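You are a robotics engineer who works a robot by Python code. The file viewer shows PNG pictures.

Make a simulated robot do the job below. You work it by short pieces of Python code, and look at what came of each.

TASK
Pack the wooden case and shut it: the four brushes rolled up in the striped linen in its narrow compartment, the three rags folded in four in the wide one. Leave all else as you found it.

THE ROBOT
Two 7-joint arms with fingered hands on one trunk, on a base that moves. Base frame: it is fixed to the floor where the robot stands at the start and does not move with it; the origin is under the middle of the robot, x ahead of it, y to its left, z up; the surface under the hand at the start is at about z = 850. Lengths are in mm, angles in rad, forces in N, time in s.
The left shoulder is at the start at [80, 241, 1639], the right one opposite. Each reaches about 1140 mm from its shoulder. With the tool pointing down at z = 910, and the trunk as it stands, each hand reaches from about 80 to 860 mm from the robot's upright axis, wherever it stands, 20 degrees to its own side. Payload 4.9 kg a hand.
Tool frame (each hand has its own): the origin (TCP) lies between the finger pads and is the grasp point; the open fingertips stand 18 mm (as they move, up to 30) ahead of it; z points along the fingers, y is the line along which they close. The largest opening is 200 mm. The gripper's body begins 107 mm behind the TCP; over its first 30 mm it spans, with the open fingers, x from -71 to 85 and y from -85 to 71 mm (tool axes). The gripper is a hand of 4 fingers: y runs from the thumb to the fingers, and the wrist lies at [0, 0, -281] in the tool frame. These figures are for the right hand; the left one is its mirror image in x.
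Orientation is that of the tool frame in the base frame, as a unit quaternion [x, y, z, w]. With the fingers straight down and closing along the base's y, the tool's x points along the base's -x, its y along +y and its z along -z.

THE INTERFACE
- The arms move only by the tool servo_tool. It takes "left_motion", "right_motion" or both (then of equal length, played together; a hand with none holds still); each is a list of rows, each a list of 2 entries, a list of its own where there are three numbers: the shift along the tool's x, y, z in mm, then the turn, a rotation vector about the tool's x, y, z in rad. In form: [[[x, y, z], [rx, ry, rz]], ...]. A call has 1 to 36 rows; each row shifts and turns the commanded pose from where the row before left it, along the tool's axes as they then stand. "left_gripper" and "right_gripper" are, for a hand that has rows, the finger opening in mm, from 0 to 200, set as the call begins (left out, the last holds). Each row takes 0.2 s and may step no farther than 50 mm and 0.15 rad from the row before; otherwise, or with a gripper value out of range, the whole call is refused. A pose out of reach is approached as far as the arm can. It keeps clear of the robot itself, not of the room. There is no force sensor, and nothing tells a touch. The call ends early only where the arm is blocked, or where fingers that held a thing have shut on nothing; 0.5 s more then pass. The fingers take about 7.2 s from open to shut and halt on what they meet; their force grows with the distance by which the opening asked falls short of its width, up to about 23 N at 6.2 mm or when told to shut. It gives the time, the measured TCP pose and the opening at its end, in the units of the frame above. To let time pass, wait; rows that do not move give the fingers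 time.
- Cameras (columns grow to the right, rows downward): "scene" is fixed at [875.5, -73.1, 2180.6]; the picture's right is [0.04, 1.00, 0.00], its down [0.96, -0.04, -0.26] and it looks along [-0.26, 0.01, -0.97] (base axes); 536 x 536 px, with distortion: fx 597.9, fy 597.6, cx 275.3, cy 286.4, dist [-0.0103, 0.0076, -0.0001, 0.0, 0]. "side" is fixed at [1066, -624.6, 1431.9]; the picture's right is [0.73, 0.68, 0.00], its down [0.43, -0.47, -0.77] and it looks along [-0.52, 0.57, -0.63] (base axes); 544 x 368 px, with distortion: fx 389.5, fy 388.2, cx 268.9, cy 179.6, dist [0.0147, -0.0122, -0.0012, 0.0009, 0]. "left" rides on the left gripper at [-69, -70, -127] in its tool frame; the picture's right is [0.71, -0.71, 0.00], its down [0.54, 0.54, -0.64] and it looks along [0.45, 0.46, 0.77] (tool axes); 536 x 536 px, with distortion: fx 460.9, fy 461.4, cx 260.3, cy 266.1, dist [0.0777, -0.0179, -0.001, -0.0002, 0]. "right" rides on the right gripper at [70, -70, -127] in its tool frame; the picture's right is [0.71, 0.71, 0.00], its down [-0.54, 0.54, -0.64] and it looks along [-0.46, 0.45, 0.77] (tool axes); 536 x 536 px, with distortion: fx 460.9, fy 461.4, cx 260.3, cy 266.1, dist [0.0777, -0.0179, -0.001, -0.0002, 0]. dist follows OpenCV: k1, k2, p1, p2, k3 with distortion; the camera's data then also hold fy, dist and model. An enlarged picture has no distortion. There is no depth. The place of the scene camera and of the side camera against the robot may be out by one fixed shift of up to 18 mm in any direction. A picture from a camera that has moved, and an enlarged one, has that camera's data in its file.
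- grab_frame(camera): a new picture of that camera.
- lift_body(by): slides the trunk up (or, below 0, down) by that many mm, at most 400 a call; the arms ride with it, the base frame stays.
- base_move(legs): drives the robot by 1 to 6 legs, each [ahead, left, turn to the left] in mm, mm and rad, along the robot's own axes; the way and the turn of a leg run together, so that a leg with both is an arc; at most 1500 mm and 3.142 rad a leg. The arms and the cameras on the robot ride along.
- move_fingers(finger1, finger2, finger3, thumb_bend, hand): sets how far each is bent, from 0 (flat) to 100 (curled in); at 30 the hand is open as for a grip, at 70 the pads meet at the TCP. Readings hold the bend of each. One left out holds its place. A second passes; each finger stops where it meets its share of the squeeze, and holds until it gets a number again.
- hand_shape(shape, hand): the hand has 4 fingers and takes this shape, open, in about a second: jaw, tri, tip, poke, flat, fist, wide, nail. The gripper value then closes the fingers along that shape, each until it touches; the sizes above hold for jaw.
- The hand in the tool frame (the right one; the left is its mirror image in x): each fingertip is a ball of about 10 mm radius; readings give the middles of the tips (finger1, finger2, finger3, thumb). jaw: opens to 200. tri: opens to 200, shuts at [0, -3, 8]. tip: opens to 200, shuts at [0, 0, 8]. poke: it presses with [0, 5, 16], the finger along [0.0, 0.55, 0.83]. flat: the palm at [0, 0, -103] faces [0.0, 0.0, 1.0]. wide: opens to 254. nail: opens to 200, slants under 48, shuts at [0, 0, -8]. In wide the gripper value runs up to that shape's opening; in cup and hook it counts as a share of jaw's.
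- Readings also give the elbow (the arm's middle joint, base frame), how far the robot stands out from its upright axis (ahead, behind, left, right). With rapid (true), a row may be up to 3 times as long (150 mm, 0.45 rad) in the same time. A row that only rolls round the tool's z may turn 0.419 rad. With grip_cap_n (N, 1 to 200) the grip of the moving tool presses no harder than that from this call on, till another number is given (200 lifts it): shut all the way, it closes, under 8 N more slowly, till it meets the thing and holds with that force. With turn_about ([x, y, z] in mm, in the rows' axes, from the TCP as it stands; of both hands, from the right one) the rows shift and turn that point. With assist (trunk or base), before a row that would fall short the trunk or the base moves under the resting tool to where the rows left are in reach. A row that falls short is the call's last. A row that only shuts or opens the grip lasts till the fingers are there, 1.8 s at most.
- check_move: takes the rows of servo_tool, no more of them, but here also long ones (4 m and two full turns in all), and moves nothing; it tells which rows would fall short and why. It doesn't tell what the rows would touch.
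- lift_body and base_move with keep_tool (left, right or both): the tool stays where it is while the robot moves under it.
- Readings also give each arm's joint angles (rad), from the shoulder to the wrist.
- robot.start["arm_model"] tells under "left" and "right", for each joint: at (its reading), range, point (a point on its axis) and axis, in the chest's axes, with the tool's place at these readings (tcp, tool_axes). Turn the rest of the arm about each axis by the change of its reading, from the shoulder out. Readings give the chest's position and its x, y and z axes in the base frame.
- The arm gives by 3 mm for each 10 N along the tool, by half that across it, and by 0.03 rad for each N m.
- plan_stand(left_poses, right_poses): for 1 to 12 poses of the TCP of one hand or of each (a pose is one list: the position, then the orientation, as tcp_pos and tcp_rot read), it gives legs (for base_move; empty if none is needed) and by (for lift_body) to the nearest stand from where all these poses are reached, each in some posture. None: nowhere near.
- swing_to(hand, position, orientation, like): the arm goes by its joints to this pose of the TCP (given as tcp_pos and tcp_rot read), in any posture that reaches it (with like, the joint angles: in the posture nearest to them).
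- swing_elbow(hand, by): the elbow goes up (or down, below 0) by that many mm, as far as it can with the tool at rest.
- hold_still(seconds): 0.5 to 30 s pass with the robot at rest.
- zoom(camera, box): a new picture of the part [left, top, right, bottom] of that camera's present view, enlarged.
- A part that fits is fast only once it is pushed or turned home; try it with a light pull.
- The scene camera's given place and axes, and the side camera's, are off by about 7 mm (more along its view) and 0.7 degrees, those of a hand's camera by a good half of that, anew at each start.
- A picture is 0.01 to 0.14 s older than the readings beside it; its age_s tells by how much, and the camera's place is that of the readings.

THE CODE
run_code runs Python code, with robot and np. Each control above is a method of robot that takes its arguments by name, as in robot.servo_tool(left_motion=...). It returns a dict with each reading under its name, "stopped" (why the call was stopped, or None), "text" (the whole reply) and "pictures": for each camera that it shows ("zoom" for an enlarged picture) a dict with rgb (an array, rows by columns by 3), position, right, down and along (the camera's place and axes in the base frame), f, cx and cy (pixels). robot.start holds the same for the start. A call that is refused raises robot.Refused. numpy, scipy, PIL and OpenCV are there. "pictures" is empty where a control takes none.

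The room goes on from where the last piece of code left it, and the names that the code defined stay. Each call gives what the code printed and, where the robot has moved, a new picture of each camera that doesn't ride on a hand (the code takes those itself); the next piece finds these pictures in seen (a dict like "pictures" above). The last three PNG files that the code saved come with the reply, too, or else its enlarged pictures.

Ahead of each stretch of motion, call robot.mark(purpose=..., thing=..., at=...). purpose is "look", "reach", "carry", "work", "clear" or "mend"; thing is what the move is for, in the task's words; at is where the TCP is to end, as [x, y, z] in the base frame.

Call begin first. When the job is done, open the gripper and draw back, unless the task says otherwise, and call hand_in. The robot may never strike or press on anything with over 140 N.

Request:
begin()

```text
The code runs in /workdir/runs/start0.
time_s: 0.0
left_tcp_pos: [586.8, 28.1, 1030.3]
left_tcp_rot: [0.0, 1.0, -0.001, -0.001]
left_gripper_width: 199.9
left_shape: jaw
left_bend: [30.0, 30.0, 30.0, 30.0]
left_fingertips: [[-110.4, -0.3, 8.5], [-0.3, 111.3, 8.2], [109.1, -0.3, 8.1], [-0.3, -109.5, 8.2]]
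left_joint angles: [0.593, 0.679, -1.51, 1.686, 0.684, -1.696, 2.573]
left_elbow: [337.9, 365.0, 1292.0]
right_tcp_pos: [566.2, -479.8, 1070.6]
right_tcp_rot: [-0.001, 1.0, 0.0, -0.001]
right_gripper_width: 199.9
right_shape: jaw
right_bend: [30.0, 30.0, 30.0, 30.0]
right_fingertips: [[108.7, 0.0, 7.6], [-0.6, 109.2, 8.4], [-110.0, 0.0, 8.3], [-0.4, -110.4, 8.4]]
right_joint angles: [1.464, 0.822, -1.599, 1.777, 0.827, -1.688, -1.295]
right_elbow: [156.0, -561.0, 1333.0]
trunk travel left (down, up): [-656.0, 184.0]
robot x, y, heading: [2.8, -3.5, -0.0]
stands out: [710.0, 300.0, 450.0, 650.0]
chest position: [6.1, -2.5, 1638.4]
chest axes: [[1.0, 0.0, -0.0037], [0.0, 1.0, 0.0016], [0.0037, -0.0016, 1.0]]
at 0 s; pictures: scene, side
```

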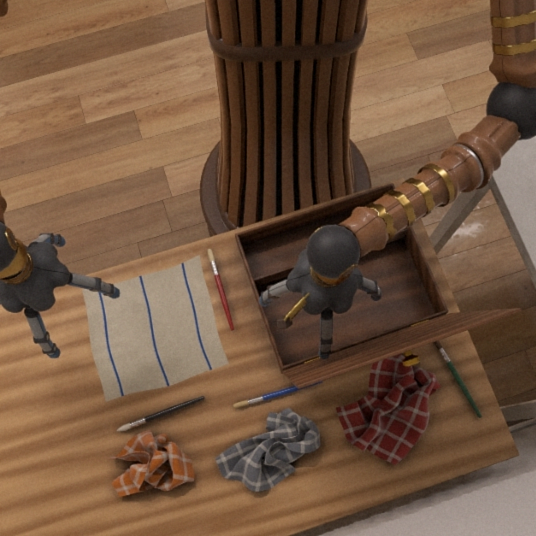

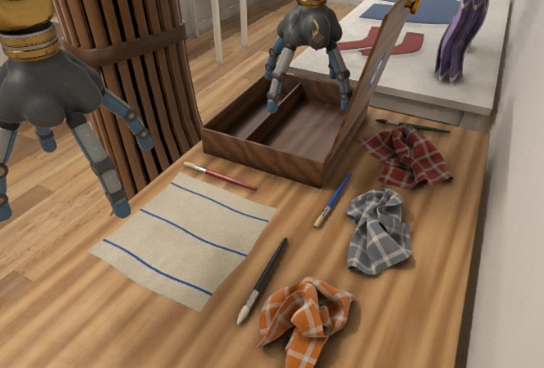

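```python
import numpy as np, cv2, json
from PIL import Image
print(robot.start.keys())
for k,v in robot.start.items():
    if k not in ('pictures','text'): print(k, v)
for c,p in robot.start['pictures'].items():
    print(c,{k:v for k,v in p.items() if k!='rgb'})
def save(p,name,scale=1):
    im=Image.fromarray(p['rgb'] if isinstance(p,dict) else p)
    if scale!=1: im=im.resize((int(im.width*scale),int(im.height*scale)),Image.LANCZOS)
    im.save(name)
z=robot.zoom(camera='scene',box=[60,230,290,460]); print(z.keys()); print({k:v for k,v in z['pictures']['zoom'].items() if k!='rgb'}, z['pictures']['zoom']['rgb'].shape)
z2=robot.zoom(camera='scene',box=[220,170,536,486])
z3=robot.zoom(camera='scene',box=[90,330,330,536])
```

```text
dict_keys(['stopped', 'text', 'time_s', 'left_tcp_pos', 'left_tcp_rot', 'left_gripper_width', 'left_shape', 'left_bend', 'left_fingertips', 'left_joint angles', 'left_elbow', 'right_tcp_pos', 'right_tcp_rot', 'right_gripper_width', 'right_shape', 'right_bend', 'right_fingertips', 'right_joint angles', 'right_elbow', 'trunk travel left (down, up)', 'robot x, y, heading', 'stands out', 'chest position', 'chest axes', 'pictures', 'arm_model'])
stopped None
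time_s 0.0
left_tcp_pos [586.8, 28.1, 1030.3]
left_tcp_rot [0.0, 1.0, -0.001, -0.001]
left_gripper_width 199.9
left_shape jaw
left_bend [30.0, 30.0, 30.0, 30.0]
left_fingertips [[-110.4, -0.3, 8.5], [-0.3, 111.3, 8.2], [109.1, -0.3, 8.1], [-0.3, -109.5, 8.2]]
left_joint angles [0.593, 0.679, -1.51, 1.686, 0.684, -1.696, 2.573]
left_elbow [337.9, 365.0, 1292.0]
right_tcp_pos [566.2, -479.8, 1070.6]
right_tcp_rot [-0.001, 1.0, 0.0, -0.001]
right_gripper_width 199.9
right_shape jaw
right_bend [30.0, 30.0, 30.0, 30.0]
right_fingertips [[108.7, 0.0, 7.6], [-0.6, 109.2, 8.4], [-110.0, 0.0, 8.3], [-0.4, -110.4, 8.4]]
right_joint angles [1.464, 0.822, -1.599, 1.777, 0.827, -1.688, -1.295]
right_elbow [156.0, -561.0, 1333.0]
trunk travel left (down, up) [-656.0, 184.0]
robot x, y, heading [2.8, -3.5, -0.0]
stands out [710.0, 300.0, 450.0, 650.0]
chest position [6.1, -2.5, 1638.4]
chest axes [[1.0, 0.0, -0.0037], [0.0, 1.0, 0.0016], [0.0037, -0.0016, 1.0]]
arm_model {'left': {'at': [0.59324, 0.67893, -1.50901, 1.68634, 0.68347, -1.69594, 2.57227], 'range': [[-1.8675, 1.8675], [-1.15192, 2.16421], [-2.56563, 2.56563], [0.03491, 2.56563], [-2.86234, 2.86234], [-2.00713, 2.00713], [-3.00197, 3.00197]], 'point': [[73.5, 243.7, 110.4], [73.9, 243.5, 0.0], [144.2, 290.4, -104.2], [332.8, 366.8, -345.6], [427.7, 267.0, -360.0], [577.4, 32.5, -323.0], [577.8, 32.2, -393.0]], 'axis': [[-0.0037, 0.0016, 1.0], [0.5591, -0.8291, 0.0034], [-0.5236, -0.3499, 0.7768], [-0.6071, -0.4865, -0.6283], [-0.5334, 0.8356, -0.1316], [-0.8427, -0.5384, -0.003], [-0.0062, 0.0041, 1.0]], 'slides': [False, False, False, False, False, False, False], 'tcp': [579.1, 31.3, -603.7], 'tool_axes': [[-1.0, 0.0008, -0.0063], [0.0008, 1.0, -0.0041], [0.0062, -0.0041, -1.0]]}, 'right': {'at': [1.46468, 0.82135, -1.5989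, 1.77605, 0.82729, -1.68773, -1.29573], 'range': [[-1.8675, 1.8675], [-1.15192, 2.16421], [-2.56563, 2.56563], [0.03491, 2.56563], [-2.86234, 2.86234], [-2.00713, 2.00713], [-3.00197, 3.00197]], 'point': [[73.5, -238.2, 111.1], [73.9, -238.4, 0.8], [84.7, -336.2, -90.4], [150.8, -559.2, -303.9], [288.6, -551.9, -315.5], [556.6, -475.9, -281.4], [557.0, -476.0, -351.3]], 'axis': [[0.0037, -0.0016, -1.0], [-0.9944, -0.106, -0.0035], [0.0801, -0.729, -0.6798], [0.0974, -0.673, 0.7332], [0.9549, 0.2709, 0.1218], [0.2725, -0.9622, 0.0038], [0.006, -0.0023, -1.0]], 'slides': [False, False, False, False, False, False, False], 'tcp': [558.3, -476.5, -562.1], 'tool_axes': [[-1.0, -0.001, -0.006], [-0.001, 1.0, -0.0023], [0.006, -0.0023, -1.0]]}}
scene {'position': array([ 875.5,  -73.1, 2180.6]), 'right': array([0.0447, 0.999 , 0.    ]), 'down': array([ 0.965 , -0.0432, -0.2586]), 'along': array([-0.2583,  0.0116, -0.966 ]), 'f': 597.9, 'cx': 275.3, 'cy': 286.4, 'fy': 597.6, 'dist': array([-0.0103,  0.0076, -0.0001,  0.    ,  0.    ]), 'model': 'radial', 'age_s': 0.136}
right {'position': array([ 496.2, -549.5, 1195.7]), 'right': array([-0.7078,  0.7064,  0.0015]), 'down': array([0.5421, 0.5417, 0.6424]), 'along': array([ 0.453 ,  0.4555, -0.7664]), 'f': 460.9, 'cx': 260.3, 'cy': 266.1, 'fy': 461.4, 'dist': array([ 0.0777, -0.0179, -0.001 , -0.0002,  0.    ]), 'model': 'radial', 'age_s': 0.128}
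left {'position': array([ 655. ,  -41.2, 1158.1]), 'right': array([-0.7077, -0.7065,  0.0018]), 'down': array([-0.5402,  0.5429,  0.6429]), 'along': array([-0.4552,  0.4541, -0.7659]), 'f': 460.9, 'cx': 260.3, 'cy': 266.1, 'fy': 461.4, 'dist': array([ 0.0777, -0.0179, -0.001 , -0.0002,  0.    ]), 'model': 'radial', 'age_s': 0.116}
side {'position': array([1066. , -624.6, 1431.9]), 'right': array([0.735 , 0.6781, 0.    ]), 'down': array([ 0.4292, -0.4652, -0.7742]), 'along': array([-0.5249,  0.569 , -0.633 ]), 'f': 389.5, 'cx': 268.9, 'cy': 179.6, 'fy': 388.2, 'dist': array([ 0.0147, -0.0122, -0.0012,  0.0009,  0.    ]), 'model': 'radial', 'age_s': 0.112}
dict_keys(['stopped', 'text', '2.32 times; it has an f, cx and cy of its own', 'pictures'])
{'position': array([ 875.5,  -73.1, 2180.6]), 'right': array([0.0447, 0.999 , 0.    ]), 'down': array([ 0.965 , -0.0432, -0.2586]), 'along': array([-0.2583,  0.0116, -0.966 ]), 'f': 1389.9, 'cx': 501.5, 'cy': 131.3, 'age_s': 0.136} (536, 536, 3)
at 0 s; pictures: 002_zoom.png, 003_zoom.png, 004_zoom.png
```

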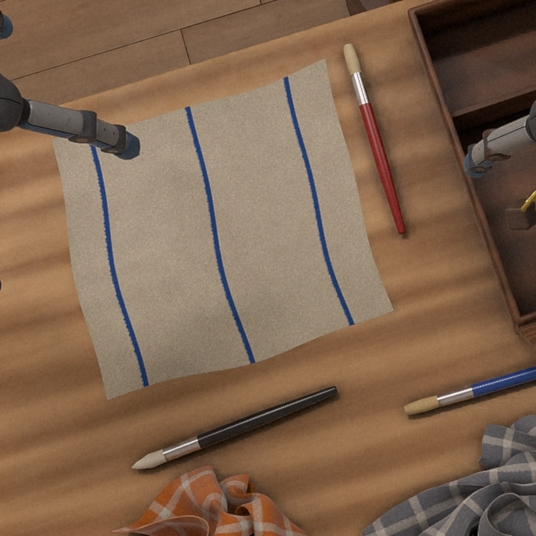

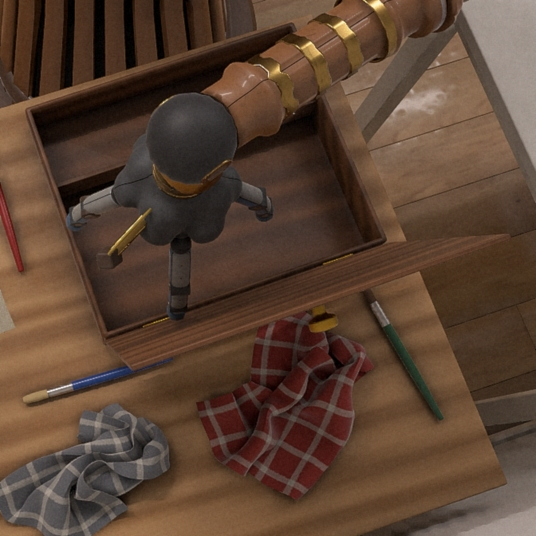

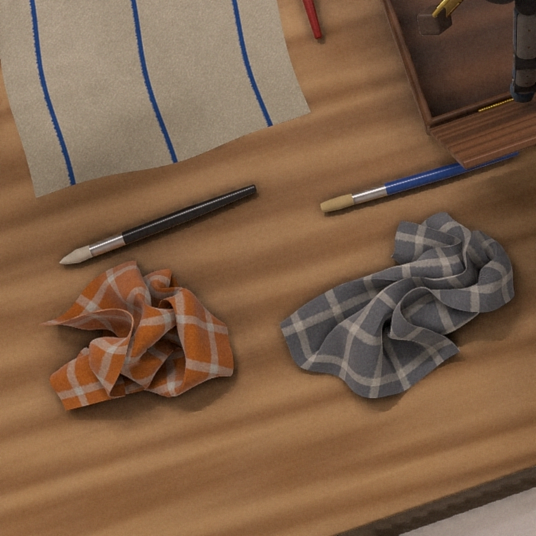

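```python
L=robot.grab_frame(camera='left')['pictures']['left']; R=robot.grab_frame(camera='right')['pictures']['right']
save(L,'L.png',1.6); save(R,'R.png',1.6)
z=robot.zoom(camera='side',box=[180,0,500,216])['pictures']['zoom']; print(z['rgb'].shape); save(z,'z.png',2)
```

```text
(371, 544, 3)
at 0 s; pictures: L.png, R.png, z.png
```

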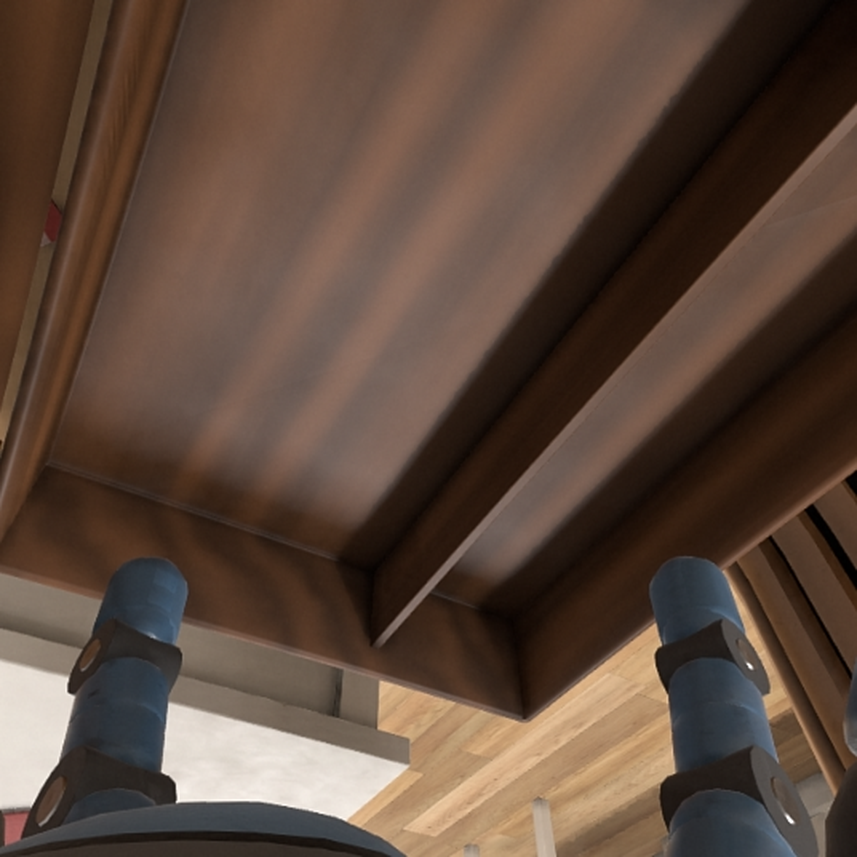

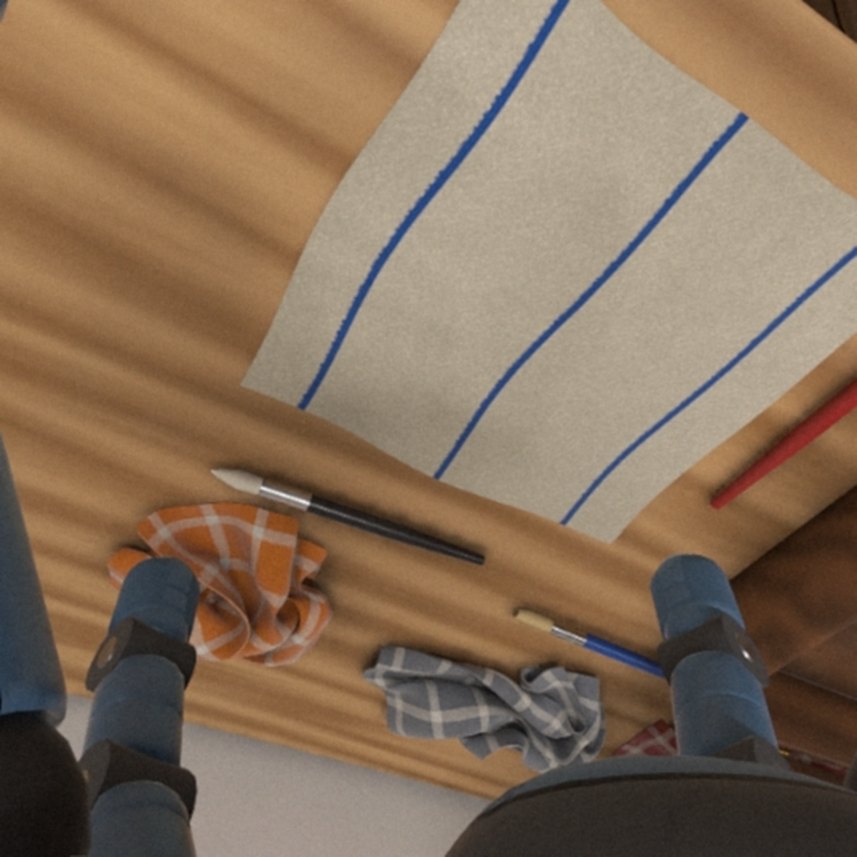

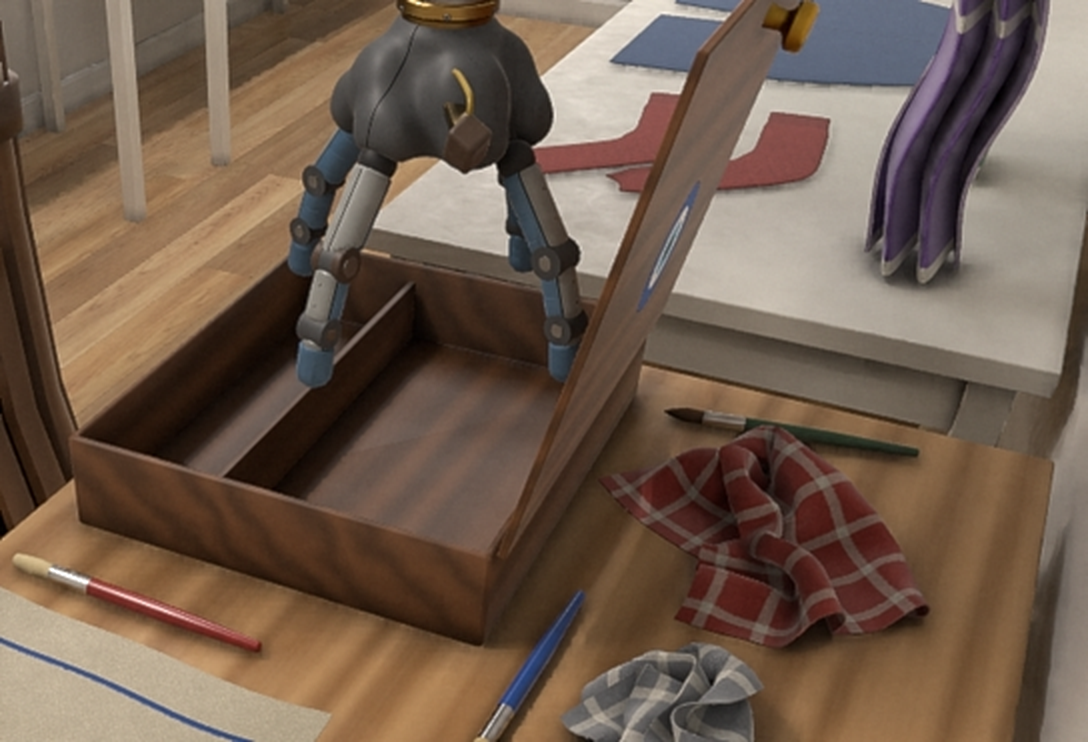

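```python
from scipy.spatial.transform import Rotation as Ro
from scipy.optimize import least_squares
def Kof(p): return np.array([[p['f'],0,p['cx']],[0,p.get('fy',p['f']),p['cy']],[0,0,1.]])
def Dof(p): return np.array(p.get('dist',np.zeros(5)),float)
def Rof(p): return np.array([p['right'],p['down'],p['along']],float)
def ray(p,uv):
    n=cv2.undistortPoints(np.array([[uv]],float),Kof(p),Dof(p))[0,0]
    d=Rof(p).T@np.array([n[0],n[1],1.]); return np.array(p['position'],float),d/np.linalg.norm(d)
def onz(p,uv,z):
    o,d=ray(p,uv); return o+d*(z-o[2])/d[2]
def proj(p,X):
    X=np.atleast_2d(np.array(X,float)); Xc=(X-p['position'])@Rof(p).T
    uv,_=cv2.projectPoints(Xc,np.zeros(3),np.zeros(3),Kof(p),Dof(p)); return uv[:,0,:]
def tri(*obs):
    A=np.zeros((3,3));b=np.zeros(3);rs=[]
    for p,uv in obs:
        o,d=ray(p,uv);M=np.eye(3)-np.outer(d,d);A+=M;b+=M@o;rs.append((o,M))
    X=np.linalg.solve(A,b); return X,[round(float(np.linalg.norm(M@(X-o))),1) for o,M in rs]
np.set_printoptions(precision=1,suppress=True,linewidth=160)
S=robot.grab_frame(camera='scene')['pictures']['scene']; D=robot.grab_frame(camera='side')['pictures']['side']
save(S,'S.png',2);save(D,'D.png',2)
```

```text
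at 0 s; pictures: S.png, D.png
```

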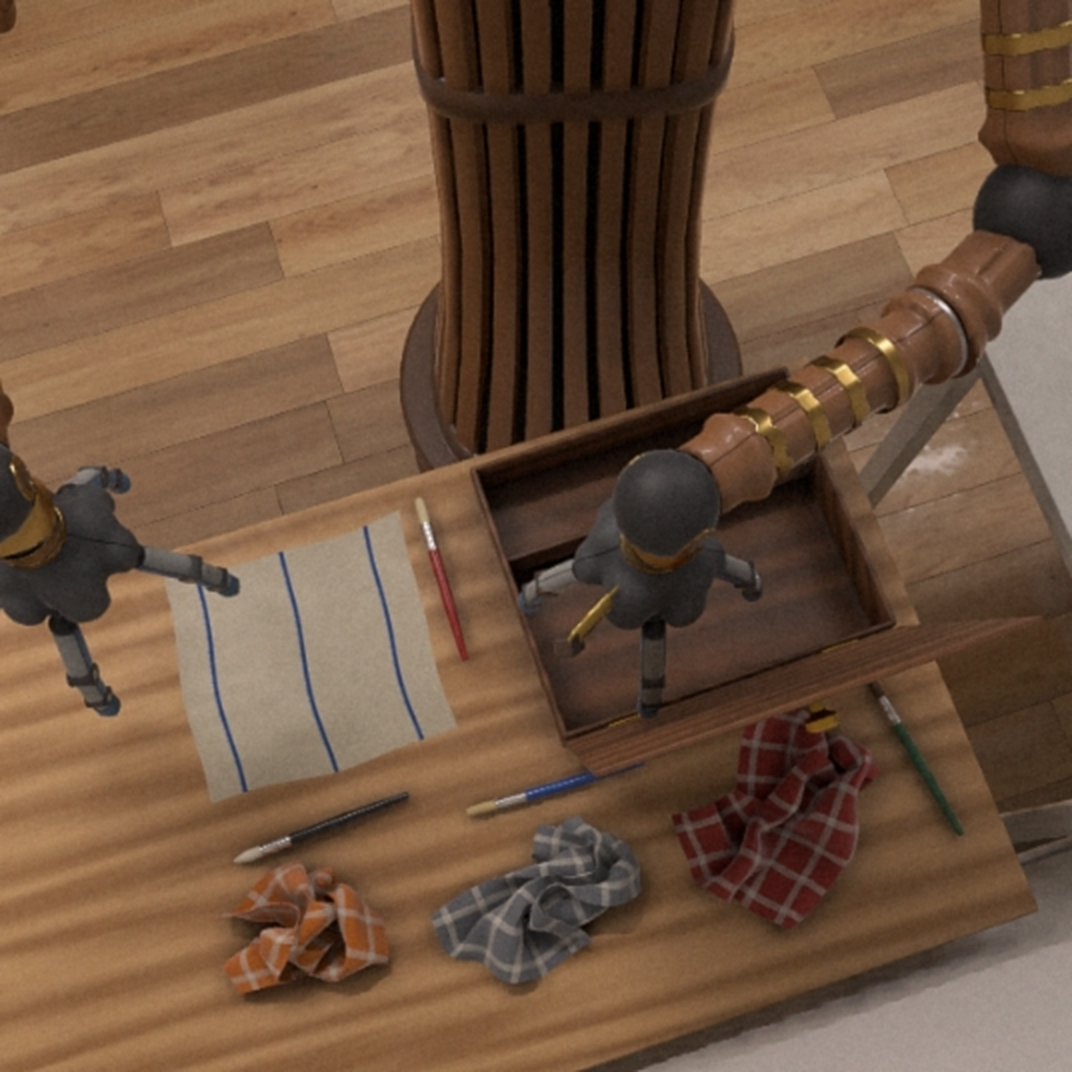

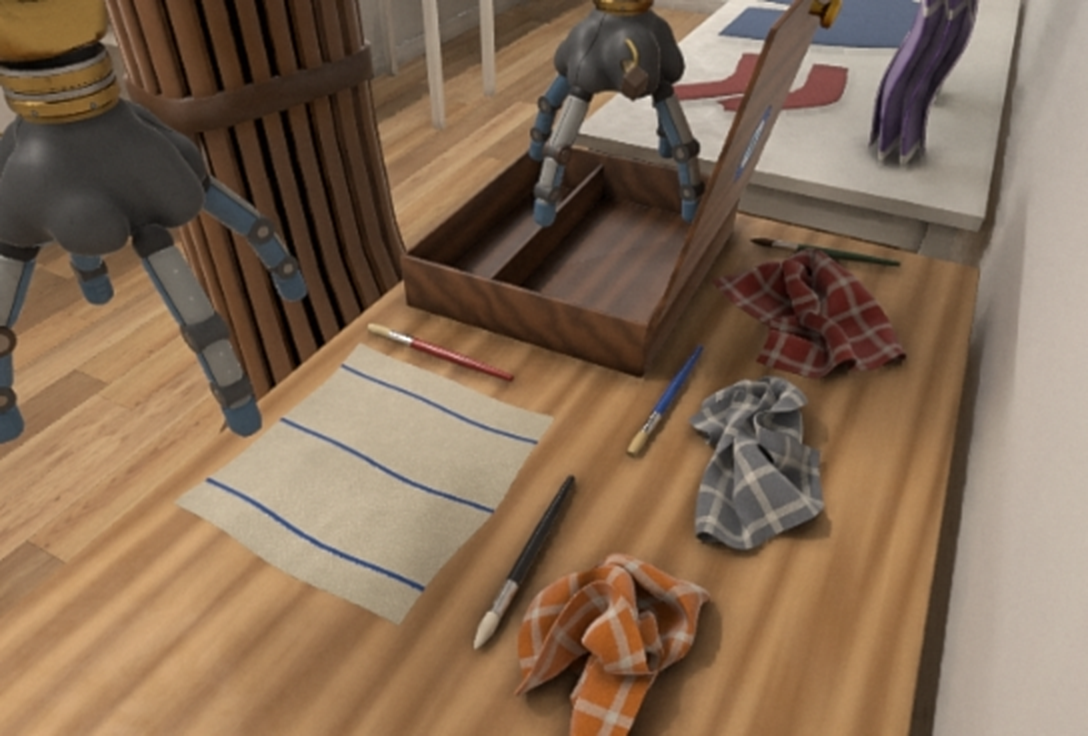

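```python
h=lambda u,v:((u+.5)/2-.5,(v+.5)/2-.5)
g=lambda u,v:((u+.5)/1.6-.5,(v+.5)/1.6-.5)
P={'lin_far_R':[(S,h(213,801)),(D,h(400,624)),(R,g(241,385))],
'lin_far_L':[(S,h(457,726)),(D,h(554,418)),(R,g(612,543))],
'lin_near_L':[(S,h(400,512)),(D,h(359,345))],
'str1_far':[(S,h(245,791)),(D,h(424,589)),(R,g(302,408))],
'str2_far':[(S,h(336,772)),(D,h(494,512)),(R,g(436,479))],
'str3_far':[(S,h(422,739)),(D,h(538,442)),(R,g(563,524))],
'str2_near':[(S,h(281,552)),(D,h(281,419)),(R,g(745,116))],
'blk_tip':[(S,h(234,861)),(D,h(475,648)),(R,g(211,471))],
'blk_end':[(S,h(409,796)),(D,h(572,477)),(R,g(484,560))],
'red_end':[(S,h(465,659)),(D,h(513,378)),(R,g(714,505))],
'red_tip':[(S,h(419,499)),(D,h(368,326))],
'blue_tip':[(S,h(467,812)),(D,h(632,454)),(R,g(515,613))],
'green_end':[(S,h(960,834)),(D,h(900,263))],
'case_top_nearR':[(S,h(471,467)),(D,h(403,256))],
'case_top_farR':[(S,h(563,742)),(D,h(647,329))],
'tbl_farL':[(S,h(1037,910)),(D,h(978,266))],
'knob':[(S,h(822,722)),(D,h(829,12))],
}
for k,o in P.items(): print(k,*tri(*o))
for k,uv in dict(tnear1=(200,545),tnear2=(470,460),tL=(918,620),tLF=(1037,910),tfar=(580,1068),linNR=(165,585)).items(): print(k,onz(S,h(*uv),850))
for k,uv in dict(c1=(471,467),c2=(786,367),c3=(896,626),c4=(563,742)).items(): print(k,onz(S,h(*uv),930))
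```

```text
lin_far_R [ 750.5 -439.2  858. ] [11.9, 9.3, 4.6]
lin_far_L [ 680.5 -172.2  856.3] [11.6, 10.3, 5.1]
lin_near_L [ 435.8 -235.2  867.9] [10.1, 10.1]
str1_far [ 740.1 -404.1  857.8] [12.9, 9.8, 5.3]
str2_far [ 724.4 -305.2  857.4] [12.5, 9.8, 5.1]
str3_far [ 692.9 -211.1  856.7] [12.0, 10.6, 5.6]
str2_near [ 474.6 -371.2  864.2] [10.7, 7.9, 4.7]
blk_tip [ 814.5 -413.7  862.4] [13.0, 10.7, 4.4]
blk_end [ 753.1 -225.6  860.8] [13.6, 11.6, 5.4]
red_end [ 608.3 -161.6  862.5] [10.1, 10.2, 6.0]
red_tip [ 424.2 -211.9  876.9] [9.9, 9.9]
blue_tip [ 775.8 -162.6  861. ] [10.9, 10.3, 5.1]
green_end [825.  365.9 868.1] [9.7, 9.7]
case_top_nearR [ 413.5 -145.2  939.7] [6.5, 6.5]
case_top_farR [714.7 -59.2 935.9] [11.0, 11.0]
tbl_farL [904.9 438.8 863.2] [11.9, 11.9]
knob [ 743.   148.2 1215.8] [9.5, 9.5]
tnear1 [ 467.5 -462.5  850. ]
tnear2 [ 376.9 -146.7  850. ]
tL [593.6 358.6 850. ]
tLF [916.9 447.1 850. ]
tfar [1052.6  -50.9  850. ]
linNR [ 513.8 -501.3  850. ]
c1 [ 415.1 -141.4  930. ]
c2 [310.6 219.3 930. ]
c3 [616.  308.3 930. ]
c4 [723.8 -53.8 930. ]
at 0 s; pictures: none, as the robot has not moved
```

```python
st=robot.start
def pose(r,hand): return np.array(r[hand+'_tcp_pos'],float),Ro.from_quat(r[hand+'_tcp_rot'])
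def tips(r,hand):
    p,q=pose(r,hand); return p+q.apply(np.array(r[hand+'_fingertips']))
TL=tips(st,'left');TR=tips(st,'right');print(TL,TR)
print(proj(S,TL),proj(S,TR),proj(D,TL),proj(D,TR))
def Z(cam,box): return robot.zoom(camera=cam,box=[int(b) for b in box])['pictures']['zoom']
def tile(cam,P,pts,half=14,name='t.png',sz=280):
    ims=[];zs=[]
    for X in pts:
        u,v=proj(P,X)[0]; H,W=P['rgb'].shape[:2]
        u0=int(np.clip(u-45,0,W-90));v0=int(np.clip(v-45,0,H-90))
        z=Z(cam,[u0,v0,u0+90,v0+90]); a,b=proj(z,X)[0]
        im=z['rgb']; x0=int(np.clip(a-sz/2,0,im.shape[1]-sz));y0=int(np.clip(b-sz/2,0,im.shape[0]-sz))
        c=im[y0:y0+sz,x0:x0+sz].copy()
        r=10*z['f']/((X-z['position'])@z['along'])
        cv2.circle(c,(int(round(a-x0)),int(round(b-y0))),int(r),(0,255,0),1)
        ims.append(c);zs.append((z,x0,y0,a-x0,b-y0,r))
    while len(ims)%4: ims.append(np.zeros_like(ims[0]))
    Image.fromarray(np.vstack([np.hstack(ims[i:i+4]) for i in range(0,len(ims),4)])).save(name)
    return zs
zsS=tile('scene',S,list(TL)+list(TR),name='tS.png')
zsD=tile('side',D,list(TL)+list(TR),name='tD.png')
for z in zsS+zsD: print(np.array(z[1:]))
```

```text
[[ 697.2   27.8 1021.6]
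 [ 587.1  139.4 1021.9]
 [ 477.7   27.8 1022.4]
 [ 587.1  -81.4 1022.3]] [[ 457.5 -480.  1063.2]
 [ 566.6 -370.6 1062.2]
 [ 676.2 -479.6 1062.1]
 [ 566.8 -590.2 1062.2]]
[[322.8 349.5]
 [374.9 292.5]
 [315.9 243. ]
 [264.7 297.2]] [[ 60.6 237.5]
 [114.7 288.4]
 [ 55.5 347. ]
 [  1.  293.5]] [[350.  111.6]
 [337.5  79.4]
 [273.1  80.6]
 [276.7 112.7]] [[ 54.3 153.1]
 [150.4 151.5]
 [128.2 218. ]
 [  8.8 221.6]]
[132.  130.  140.8 140.7  30.5]
[133.  130.  140.3 140.3  29.7]
[133.  128.  140.1 140.   29.1]
[131.  128.  140.7 141.   29.8]
[131.  131.  140.9 140.2  30. ]
[132.  130.  140.  140.3  30.7]
[131.  133.  140.2 140.5  31.5]
[  0.  130.    6.5 140.5  30.7]
[136.   47.  140.1 140.8  19.4]
[134.   46.  140.  140.7  17. ]
[132.   47.  140.1 140.7  17.1]
[134.   48.  140.8 140.   19.6]
[122.   46.  140.  140.   25.2]
[133.   47.  140.2 140.4  25. ]
[132.   49.  140.5 140.5  30.7]
[  0.   48.   75.5 140.3  31.1]
at 0 s; pictures: tS.png, tD.png
```

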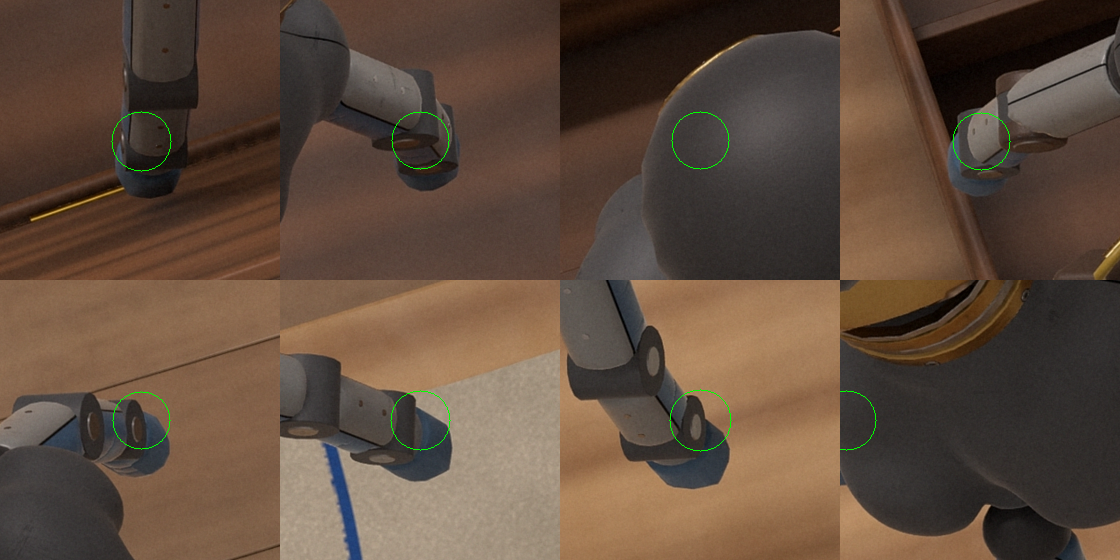

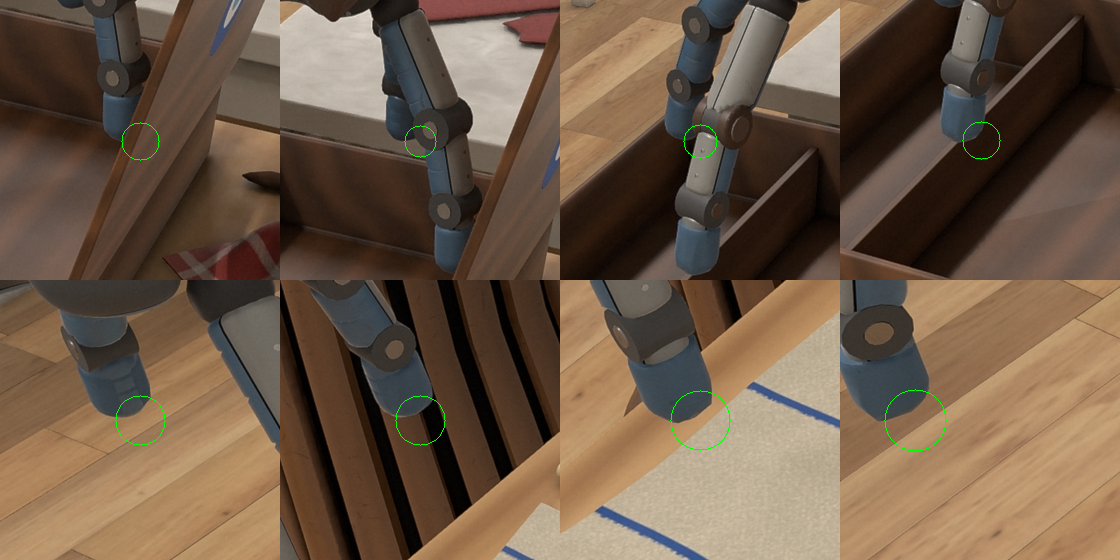

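```python
obsS={0:(148,168),1:(148,162),3:(138,168),4:(139,166),5:(140,170),6:(134,174)}
obsD={0:(121,121),1:(122,121),2:(123,121),3:(123,121),4:(116,110),5:(123,109),6:(117,108),7:(53,108)}
TT=np.vstack([TL,TR])
known=[]
for i,(a,b) in obsS.items(): z,x0,y0=zsS[i][:3]; known.append(('scene',z,(a+x0,b+y0),TT[i]))
for i,(a,b) in obsD.items(): z,x0,y0=zsD[i][:3]; known.append(('side',z,(a+x0,b+y0),TT[i]))
def camname(p):
    return 'scene' if p is S else 'side' if p is D else 'right' if p is R else 'left'
feat={k:[(camname(p),p,uv) for p,uv in o] for k,o in P.items()}
feat['case_top_nearL']=[('scene',S,h(786,367)),('left',L,g(527,722))]
feat['div_top_L']=[('side',D,h(604,165)),('left',L,g(376,645))]
flat=['lin_far_R','lin_far_L','lin_near_L','str1_far','str2_far','str3_far','str2_near']
def corr(p,x):
    q=dict(p); M=Rof(p); U,_,Vt=np.linalg.svd(M);M=U@Vt
    q['position']=np.array(p['position'])+M.T@x[:3]
    M2=Ro.from_rotvec(x[3:]).as_matrix()@M
    q['right'],q['down'],q['along']=M2; return q
cams=['scene','side','right','left']
def solveBA(known,feat,flat,verbose=True):
    keys=list(feat); X0=np.array([tri(*[(p,uv) for c,p,uv in feat[k]])[0] for k in keys])
    def res(v):
        cx={c:v[6*i:6*i+6]*[1,1,1,.001,.001,.001] for i,c in enumerate(cams)}; zt=v[24]; X=v[25:].reshape(-1,3); r=[]
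        for c,p,uv,Xk in known:
            q=corr(p,cx[c]); d=(Xk-q['position'])@q['along']; r+=list((proj(q,Xk)[0]-uv)*d/p['f']/1.5)
        for k,Xk in zip(keys,X):
            for c,p,uv in feat[k]:
                q=corr(p,cx[c]); r+=list((proj(q,Xk)[0]-uv)/0.6)
            if k in flat: r.append((Xk[2]-zt)/0.7)
        for i,c in enumerate(cams):
            s=[12,12,14,10,10,10] if i<2 else [2.5,2.5,3,5,5,5]
            r+=list(v[6*i:6*i+6]/s)
        r.append((zt-851)/10)
        return np.array(r)
    o=least_squares(res,np.r_[np.zeros(24),851,X0.ravel()],loss='soft_l1')
    v=o.x
    if verbose:
        print('rms',np.sqrt(np.mean(res(v)**2)),'zt',v[24]); print(v[:24].reshape(4,6))
        for k,Xk in zip(keys,v[25:].reshape(-1,3)): print(k,Xk)
    return {c:v[6*i:6*i+6]*[1,1,1,.001,.001,.001] for i,c in enumerate(cams)},v[24]
CX,zt=solveBA(known,feat,flat)
```

```text
rms 0.5327380750163057 zt 850.9753928271713
[[-0.  -4.6  6.6 -3.1  0.7 -3.5]
 [ 5.6 10.3 -1.   1.  -4.1  0.4]
 [-1.2  0.1 -3.8  2.6 -0.7 -3.2]
 [-1.5 -1.5 -0.  -2.3  1.8 -0.3]]
lin_far_R [ 751.8 -439.3  851.1]
lin_far_L [ 681.2 -169.9  851. ]
lin_near_L [ 427.8 -231.5  850.8]
str1_far [ 740.7 -403.4  850.9]
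str2_far [ 725.1 -303.5  851.1]
str3_far [ 693.5 -209.2  850.9]
str2_near [ 470.1 -367.7  851. ]
blk_tip [ 815.7 -414.2  857.6]
blk_end [ 753.9 -224.3  855.8]
red_end [ 608.8 -158.9  856. ]
red_tip [ 415.2 -207.3  858.2]
blue_tip [ 777.6 -161.8  856.9]
green_end [826.  369.4 856.8]
case_top_nearR [ 404.7 -140.6  923. ]
case_top_farR [712.5 -55.2 921.7]
tbl_farL [907.3 442.1 852.2]
knob [ 742.7  152.1 1206.5]
case_top_nearL [298.2 221.8 918.6]
div_top_L [423.  225.8 920.9]
at 0 s; pictures: none, as the robot has not moved
```

```python
ZT=851.
TH=np.radians(16.0)
Uv=np.array([np.cos(TH),np.sin(TH),0]);Vv=np.array([-np.sin(TH),np.cos(TH),0])
def W(u,v,z=ZT): return u*Uv+v*Vv+np.array([0,0,z])
def T(X): X=np.array(X,float); return np.stack([X@Uv,X@Vv,X[...,2]],-1)
def G(cam): return corr(robot.grab_frame(camera=cam)['pictures'][cam],CX[cam])
def ZC(cam,box): return corr(Z(cam,box),CX[cam])
S=corr(S,CX['scene']);D=corr(D,CX['side']);L=corr(L,CX['left']);R=corr(R,CX['right'])
BASE={'scene':S,'side':D}
def zoom_on(cam,pts,margin=4):
    p=BASE[cam] if cam in BASE else G(cam)
    uv=proj(p,pts);H,Wd=p['rgb'].shape[:2]
    a=np.maximum(np.floor(uv.min(0)-margin),0);b=np.minimum(np.ceil(uv.max(0)+margin),[Wd,H])
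    return ZC(cam,[a[0],a[1],b[0],b[1]])
def warp(p,u0,u1,v0,v1,z,s):
    # picture: as the robot sees it: up = +u, left = +v
    nu=int((u1-u0)*s);nv=int((v1-v0)*s)
    uu=u1-(np.arange(nu)+.5)/s; vv=v1-(np.arange(nv)+.5)/s
    UU,VV=np.meshgrid(uu,vv,indexing='ij')
    X=UU[...,None]*Uv+VV[...,None]*Vv+np.array([0,0,z])
    Xc=(X-p['position'])@Rof(p).T; zz=np.maximum(Xc[...,2],1); x=Xc[...,0]/zz;y=Xc[...,1]/zz
    k1,k2,p1,p2,k3=Dof(p); r2=x*x+y*y; f=1+k1*r2+k2*r2*r2
    xd=x*f+2*p1*x*y+p2*(r2+2*x*x); yd=y*f+p1*(r2+2*y*y)+2*p2*x*y
    mx=(p['f']*xd+p['cx']).astype(np.float32);my=(p.get('fy',p['f'])*yd+p['cy']).astype(np.float32)
    H,Wd=p['rgb'].shape[:2]; ok=(mx>=0)&(mx<=Wd-1)&(my>=0)&(my<=H-1)&(Xc[...,2]>1)&(r2<2)
    im=cv2.remap(p['rgb'],mx,my,cv2.INTER_CUBIC); im[~ok]=0
    return im,ok
def grid(im,u0,u1,v0,v1,s,step=50):
    im=im.copy()
    for u in range(int(np.ceil(u0/step))*step,int(u1)+1,step):
        y=int((u1-u)*s); cv2.putText(im,str(u),(2,y+4),0,.42,(255,255,0),1,cv2.LINE_AA)
        for v in range(int(np.ceil(v0/step))*step,int(v1)+1,step):
            x=int((v1-v)*s); cv2.drawMarker(im,(x,y),(0,255,255),cv2.MARKER_CROSS,5,1)
    for v in range(int(np.ceil(v0/step))*step,int(v1)+1,step):
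        x=int((v1-v)*s); cv2.putText(im,str(v),(x-16,12),0,.42,(255,255,0),1,cv2.LINE_AA)
    return im
def ortho(cam,u0,u1,v0,v1,z=ZT,s=2,n=(1,1),name=None,step=50,gam=0.85):
    if isinstance(cam,dict): out,_=warp(cam,u0,u1,v0,v1,z,s)
    else:
        out=None
        us=np.linspace(u0,u1,n[0]+1);vs=np.linspace(v0,v1,n[1]+1)
        for i in range(n[0]):
            for j in range(n[1]):
                try: p=zoom_on(cam,[W(a,b,z) for a in us[i:i+2] for b in vs[j:j+2]])
                except Exception as e: continue
                im,ok=warp(p,u0,u1,v0,v1,z,s)
                if out is None: out=im
                else: out[ok]=im[ok]
    out=(255*(out/255.)**gam).astype(np.uint8)
    global LAST,LASTIM; LAST=(u1,v1,s,z); LASTIM=out
    o=grid(out,u0,u1,v0,v1,s,step) if step else out
    if name: Image.fromarray(o).save(name)
    return o
def px(x,y): u1,v1,s,z=LAST; return np.array([u1-(y+.5)/s,v1-(x+.5)/s])
ortho('scene',250,1080,-900,350,s=0.95,n=(2,3),name='o.png',step=100);
ortho('side',250,1080,-900,350,s=0.95,n=(1,2),name='o2.png',step=100);
```

```text
at 0 s; pictures: o.png, o2.png
```

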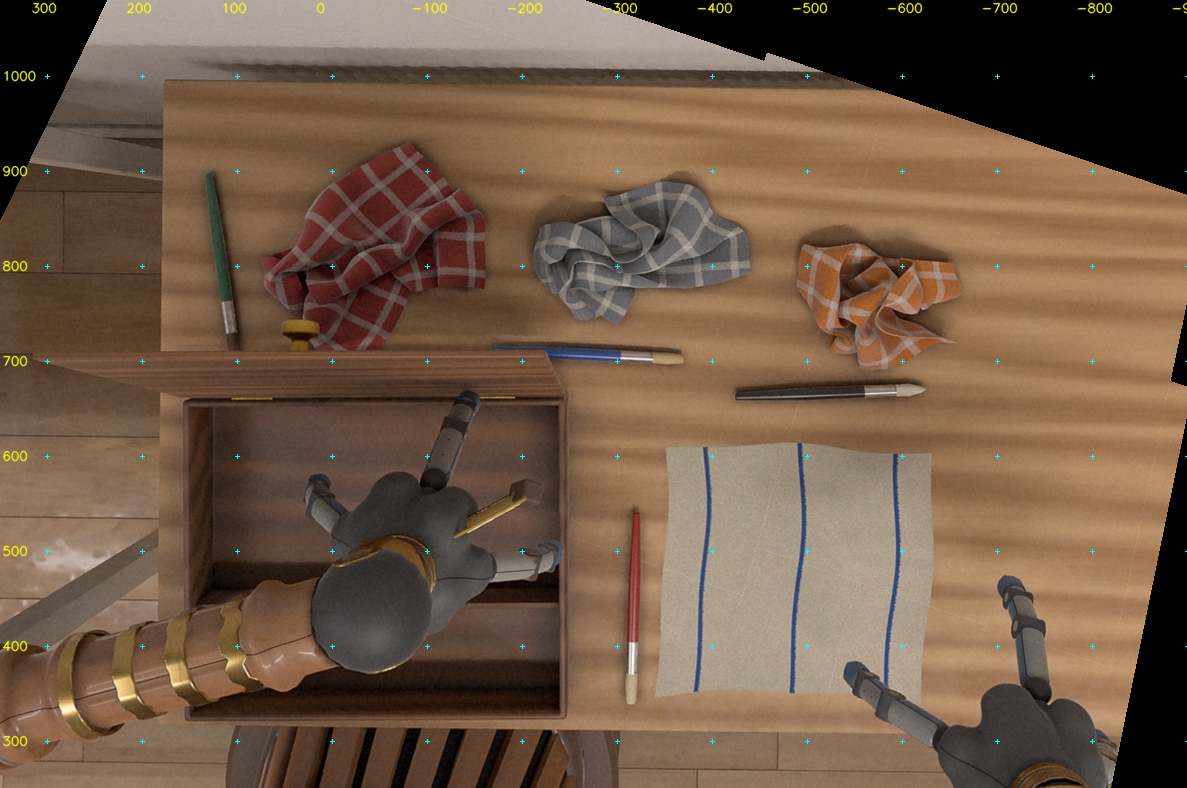

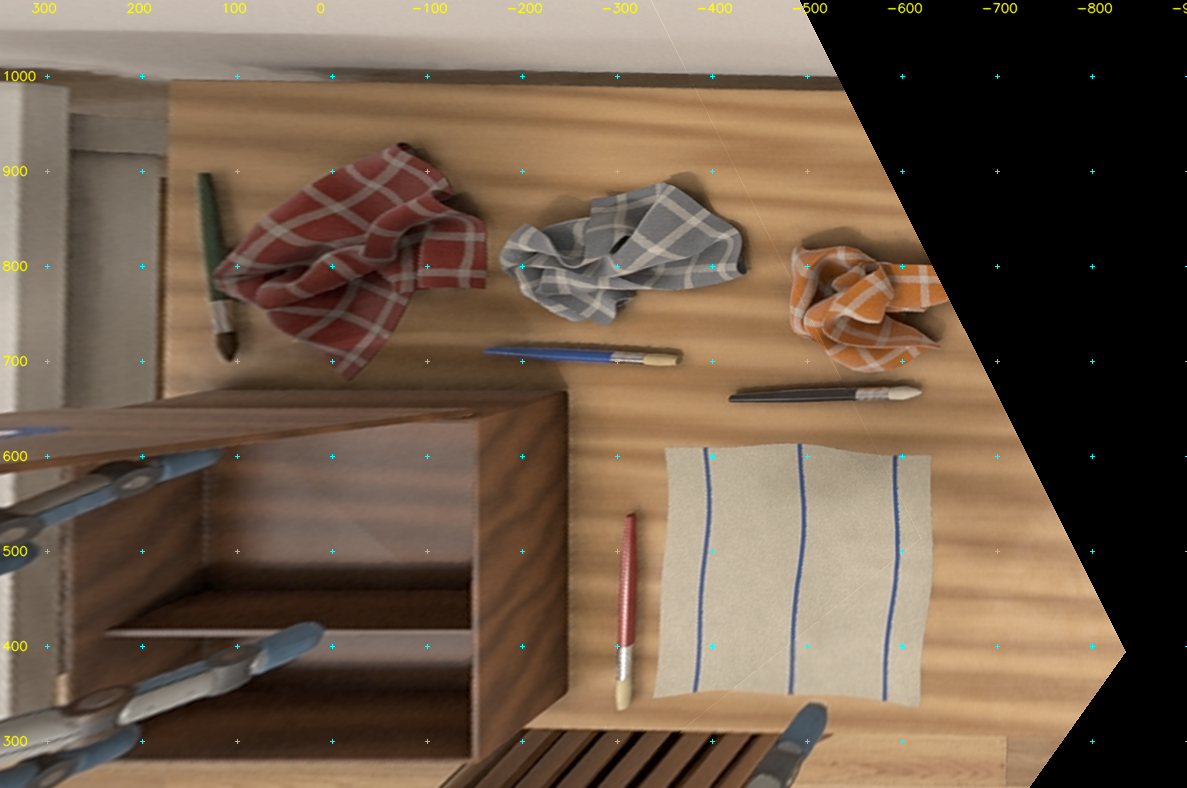

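```python
zA=ZC('side',[330,0,450,82]); save(zA,'a.png',1.5)
zB=ZC('scene',[380,260,536,420]); save(zB,'b.png',1.5)
o1=ortho('scene',330,720,-280,170,z=921,s=2,n=(1,1),name='c.png')
for k,o in {'lid_topL':[(S,h(1043,616))]}.items():
    for z in (1225,1235,1245): print(z,T(onz(S,h(1043,616),z)),T(onz(S,h(597,776),z)))
print('nbr table corner',*tri((S,h(984,352)),(D,h(578,130))))
for z in (750,800,850): print(z,T(onz(S,h(984,352),z)),T(onz(S,h(1072,540),z)),T(onz(D,h(578,130),z)),T(onz(D,h(983,218),z)),T(onz(L,g(409,740),z)),T(onz(D,h(897,160),z)))
```

```text
1225 [ 734.7  140.3 1225. ] [ 739.5 -247.2 1225. ]
1235 [ 735.5  135.6 1235. ] [ 740.3 -247.9 1235. ]
1245 [ 736.4  130.8 1245. ] [ 741.1 -248.5 1245. ]
nbr table corner [222.1 465.9 835.9] [35.0, 35.0]
750 [347.7 441.8 750. ] [617.2 440.6 750. ] [224.2 571.  750. ] [1015.   540.1  750. ] [247.  473.6 750. ] [850.3 719.6 750. ]
800 [364.1 415.5 800. ] [624.1 414.3 800. ] [271.4 462.1 800. ] [1003.6  433.5  800. ] [292.8 388.3 800. ] [851.1 599.7 800. ]
850 [380.5 389.1 850. ] [631.1 388.  850. ] [318.6 353.2 850. ] [992.2 326.9 850. ] [338.6 303.1 850. ] [851.9 479.7 850. ]
at 0 s; pictures: a.png, b.png, c.png
```

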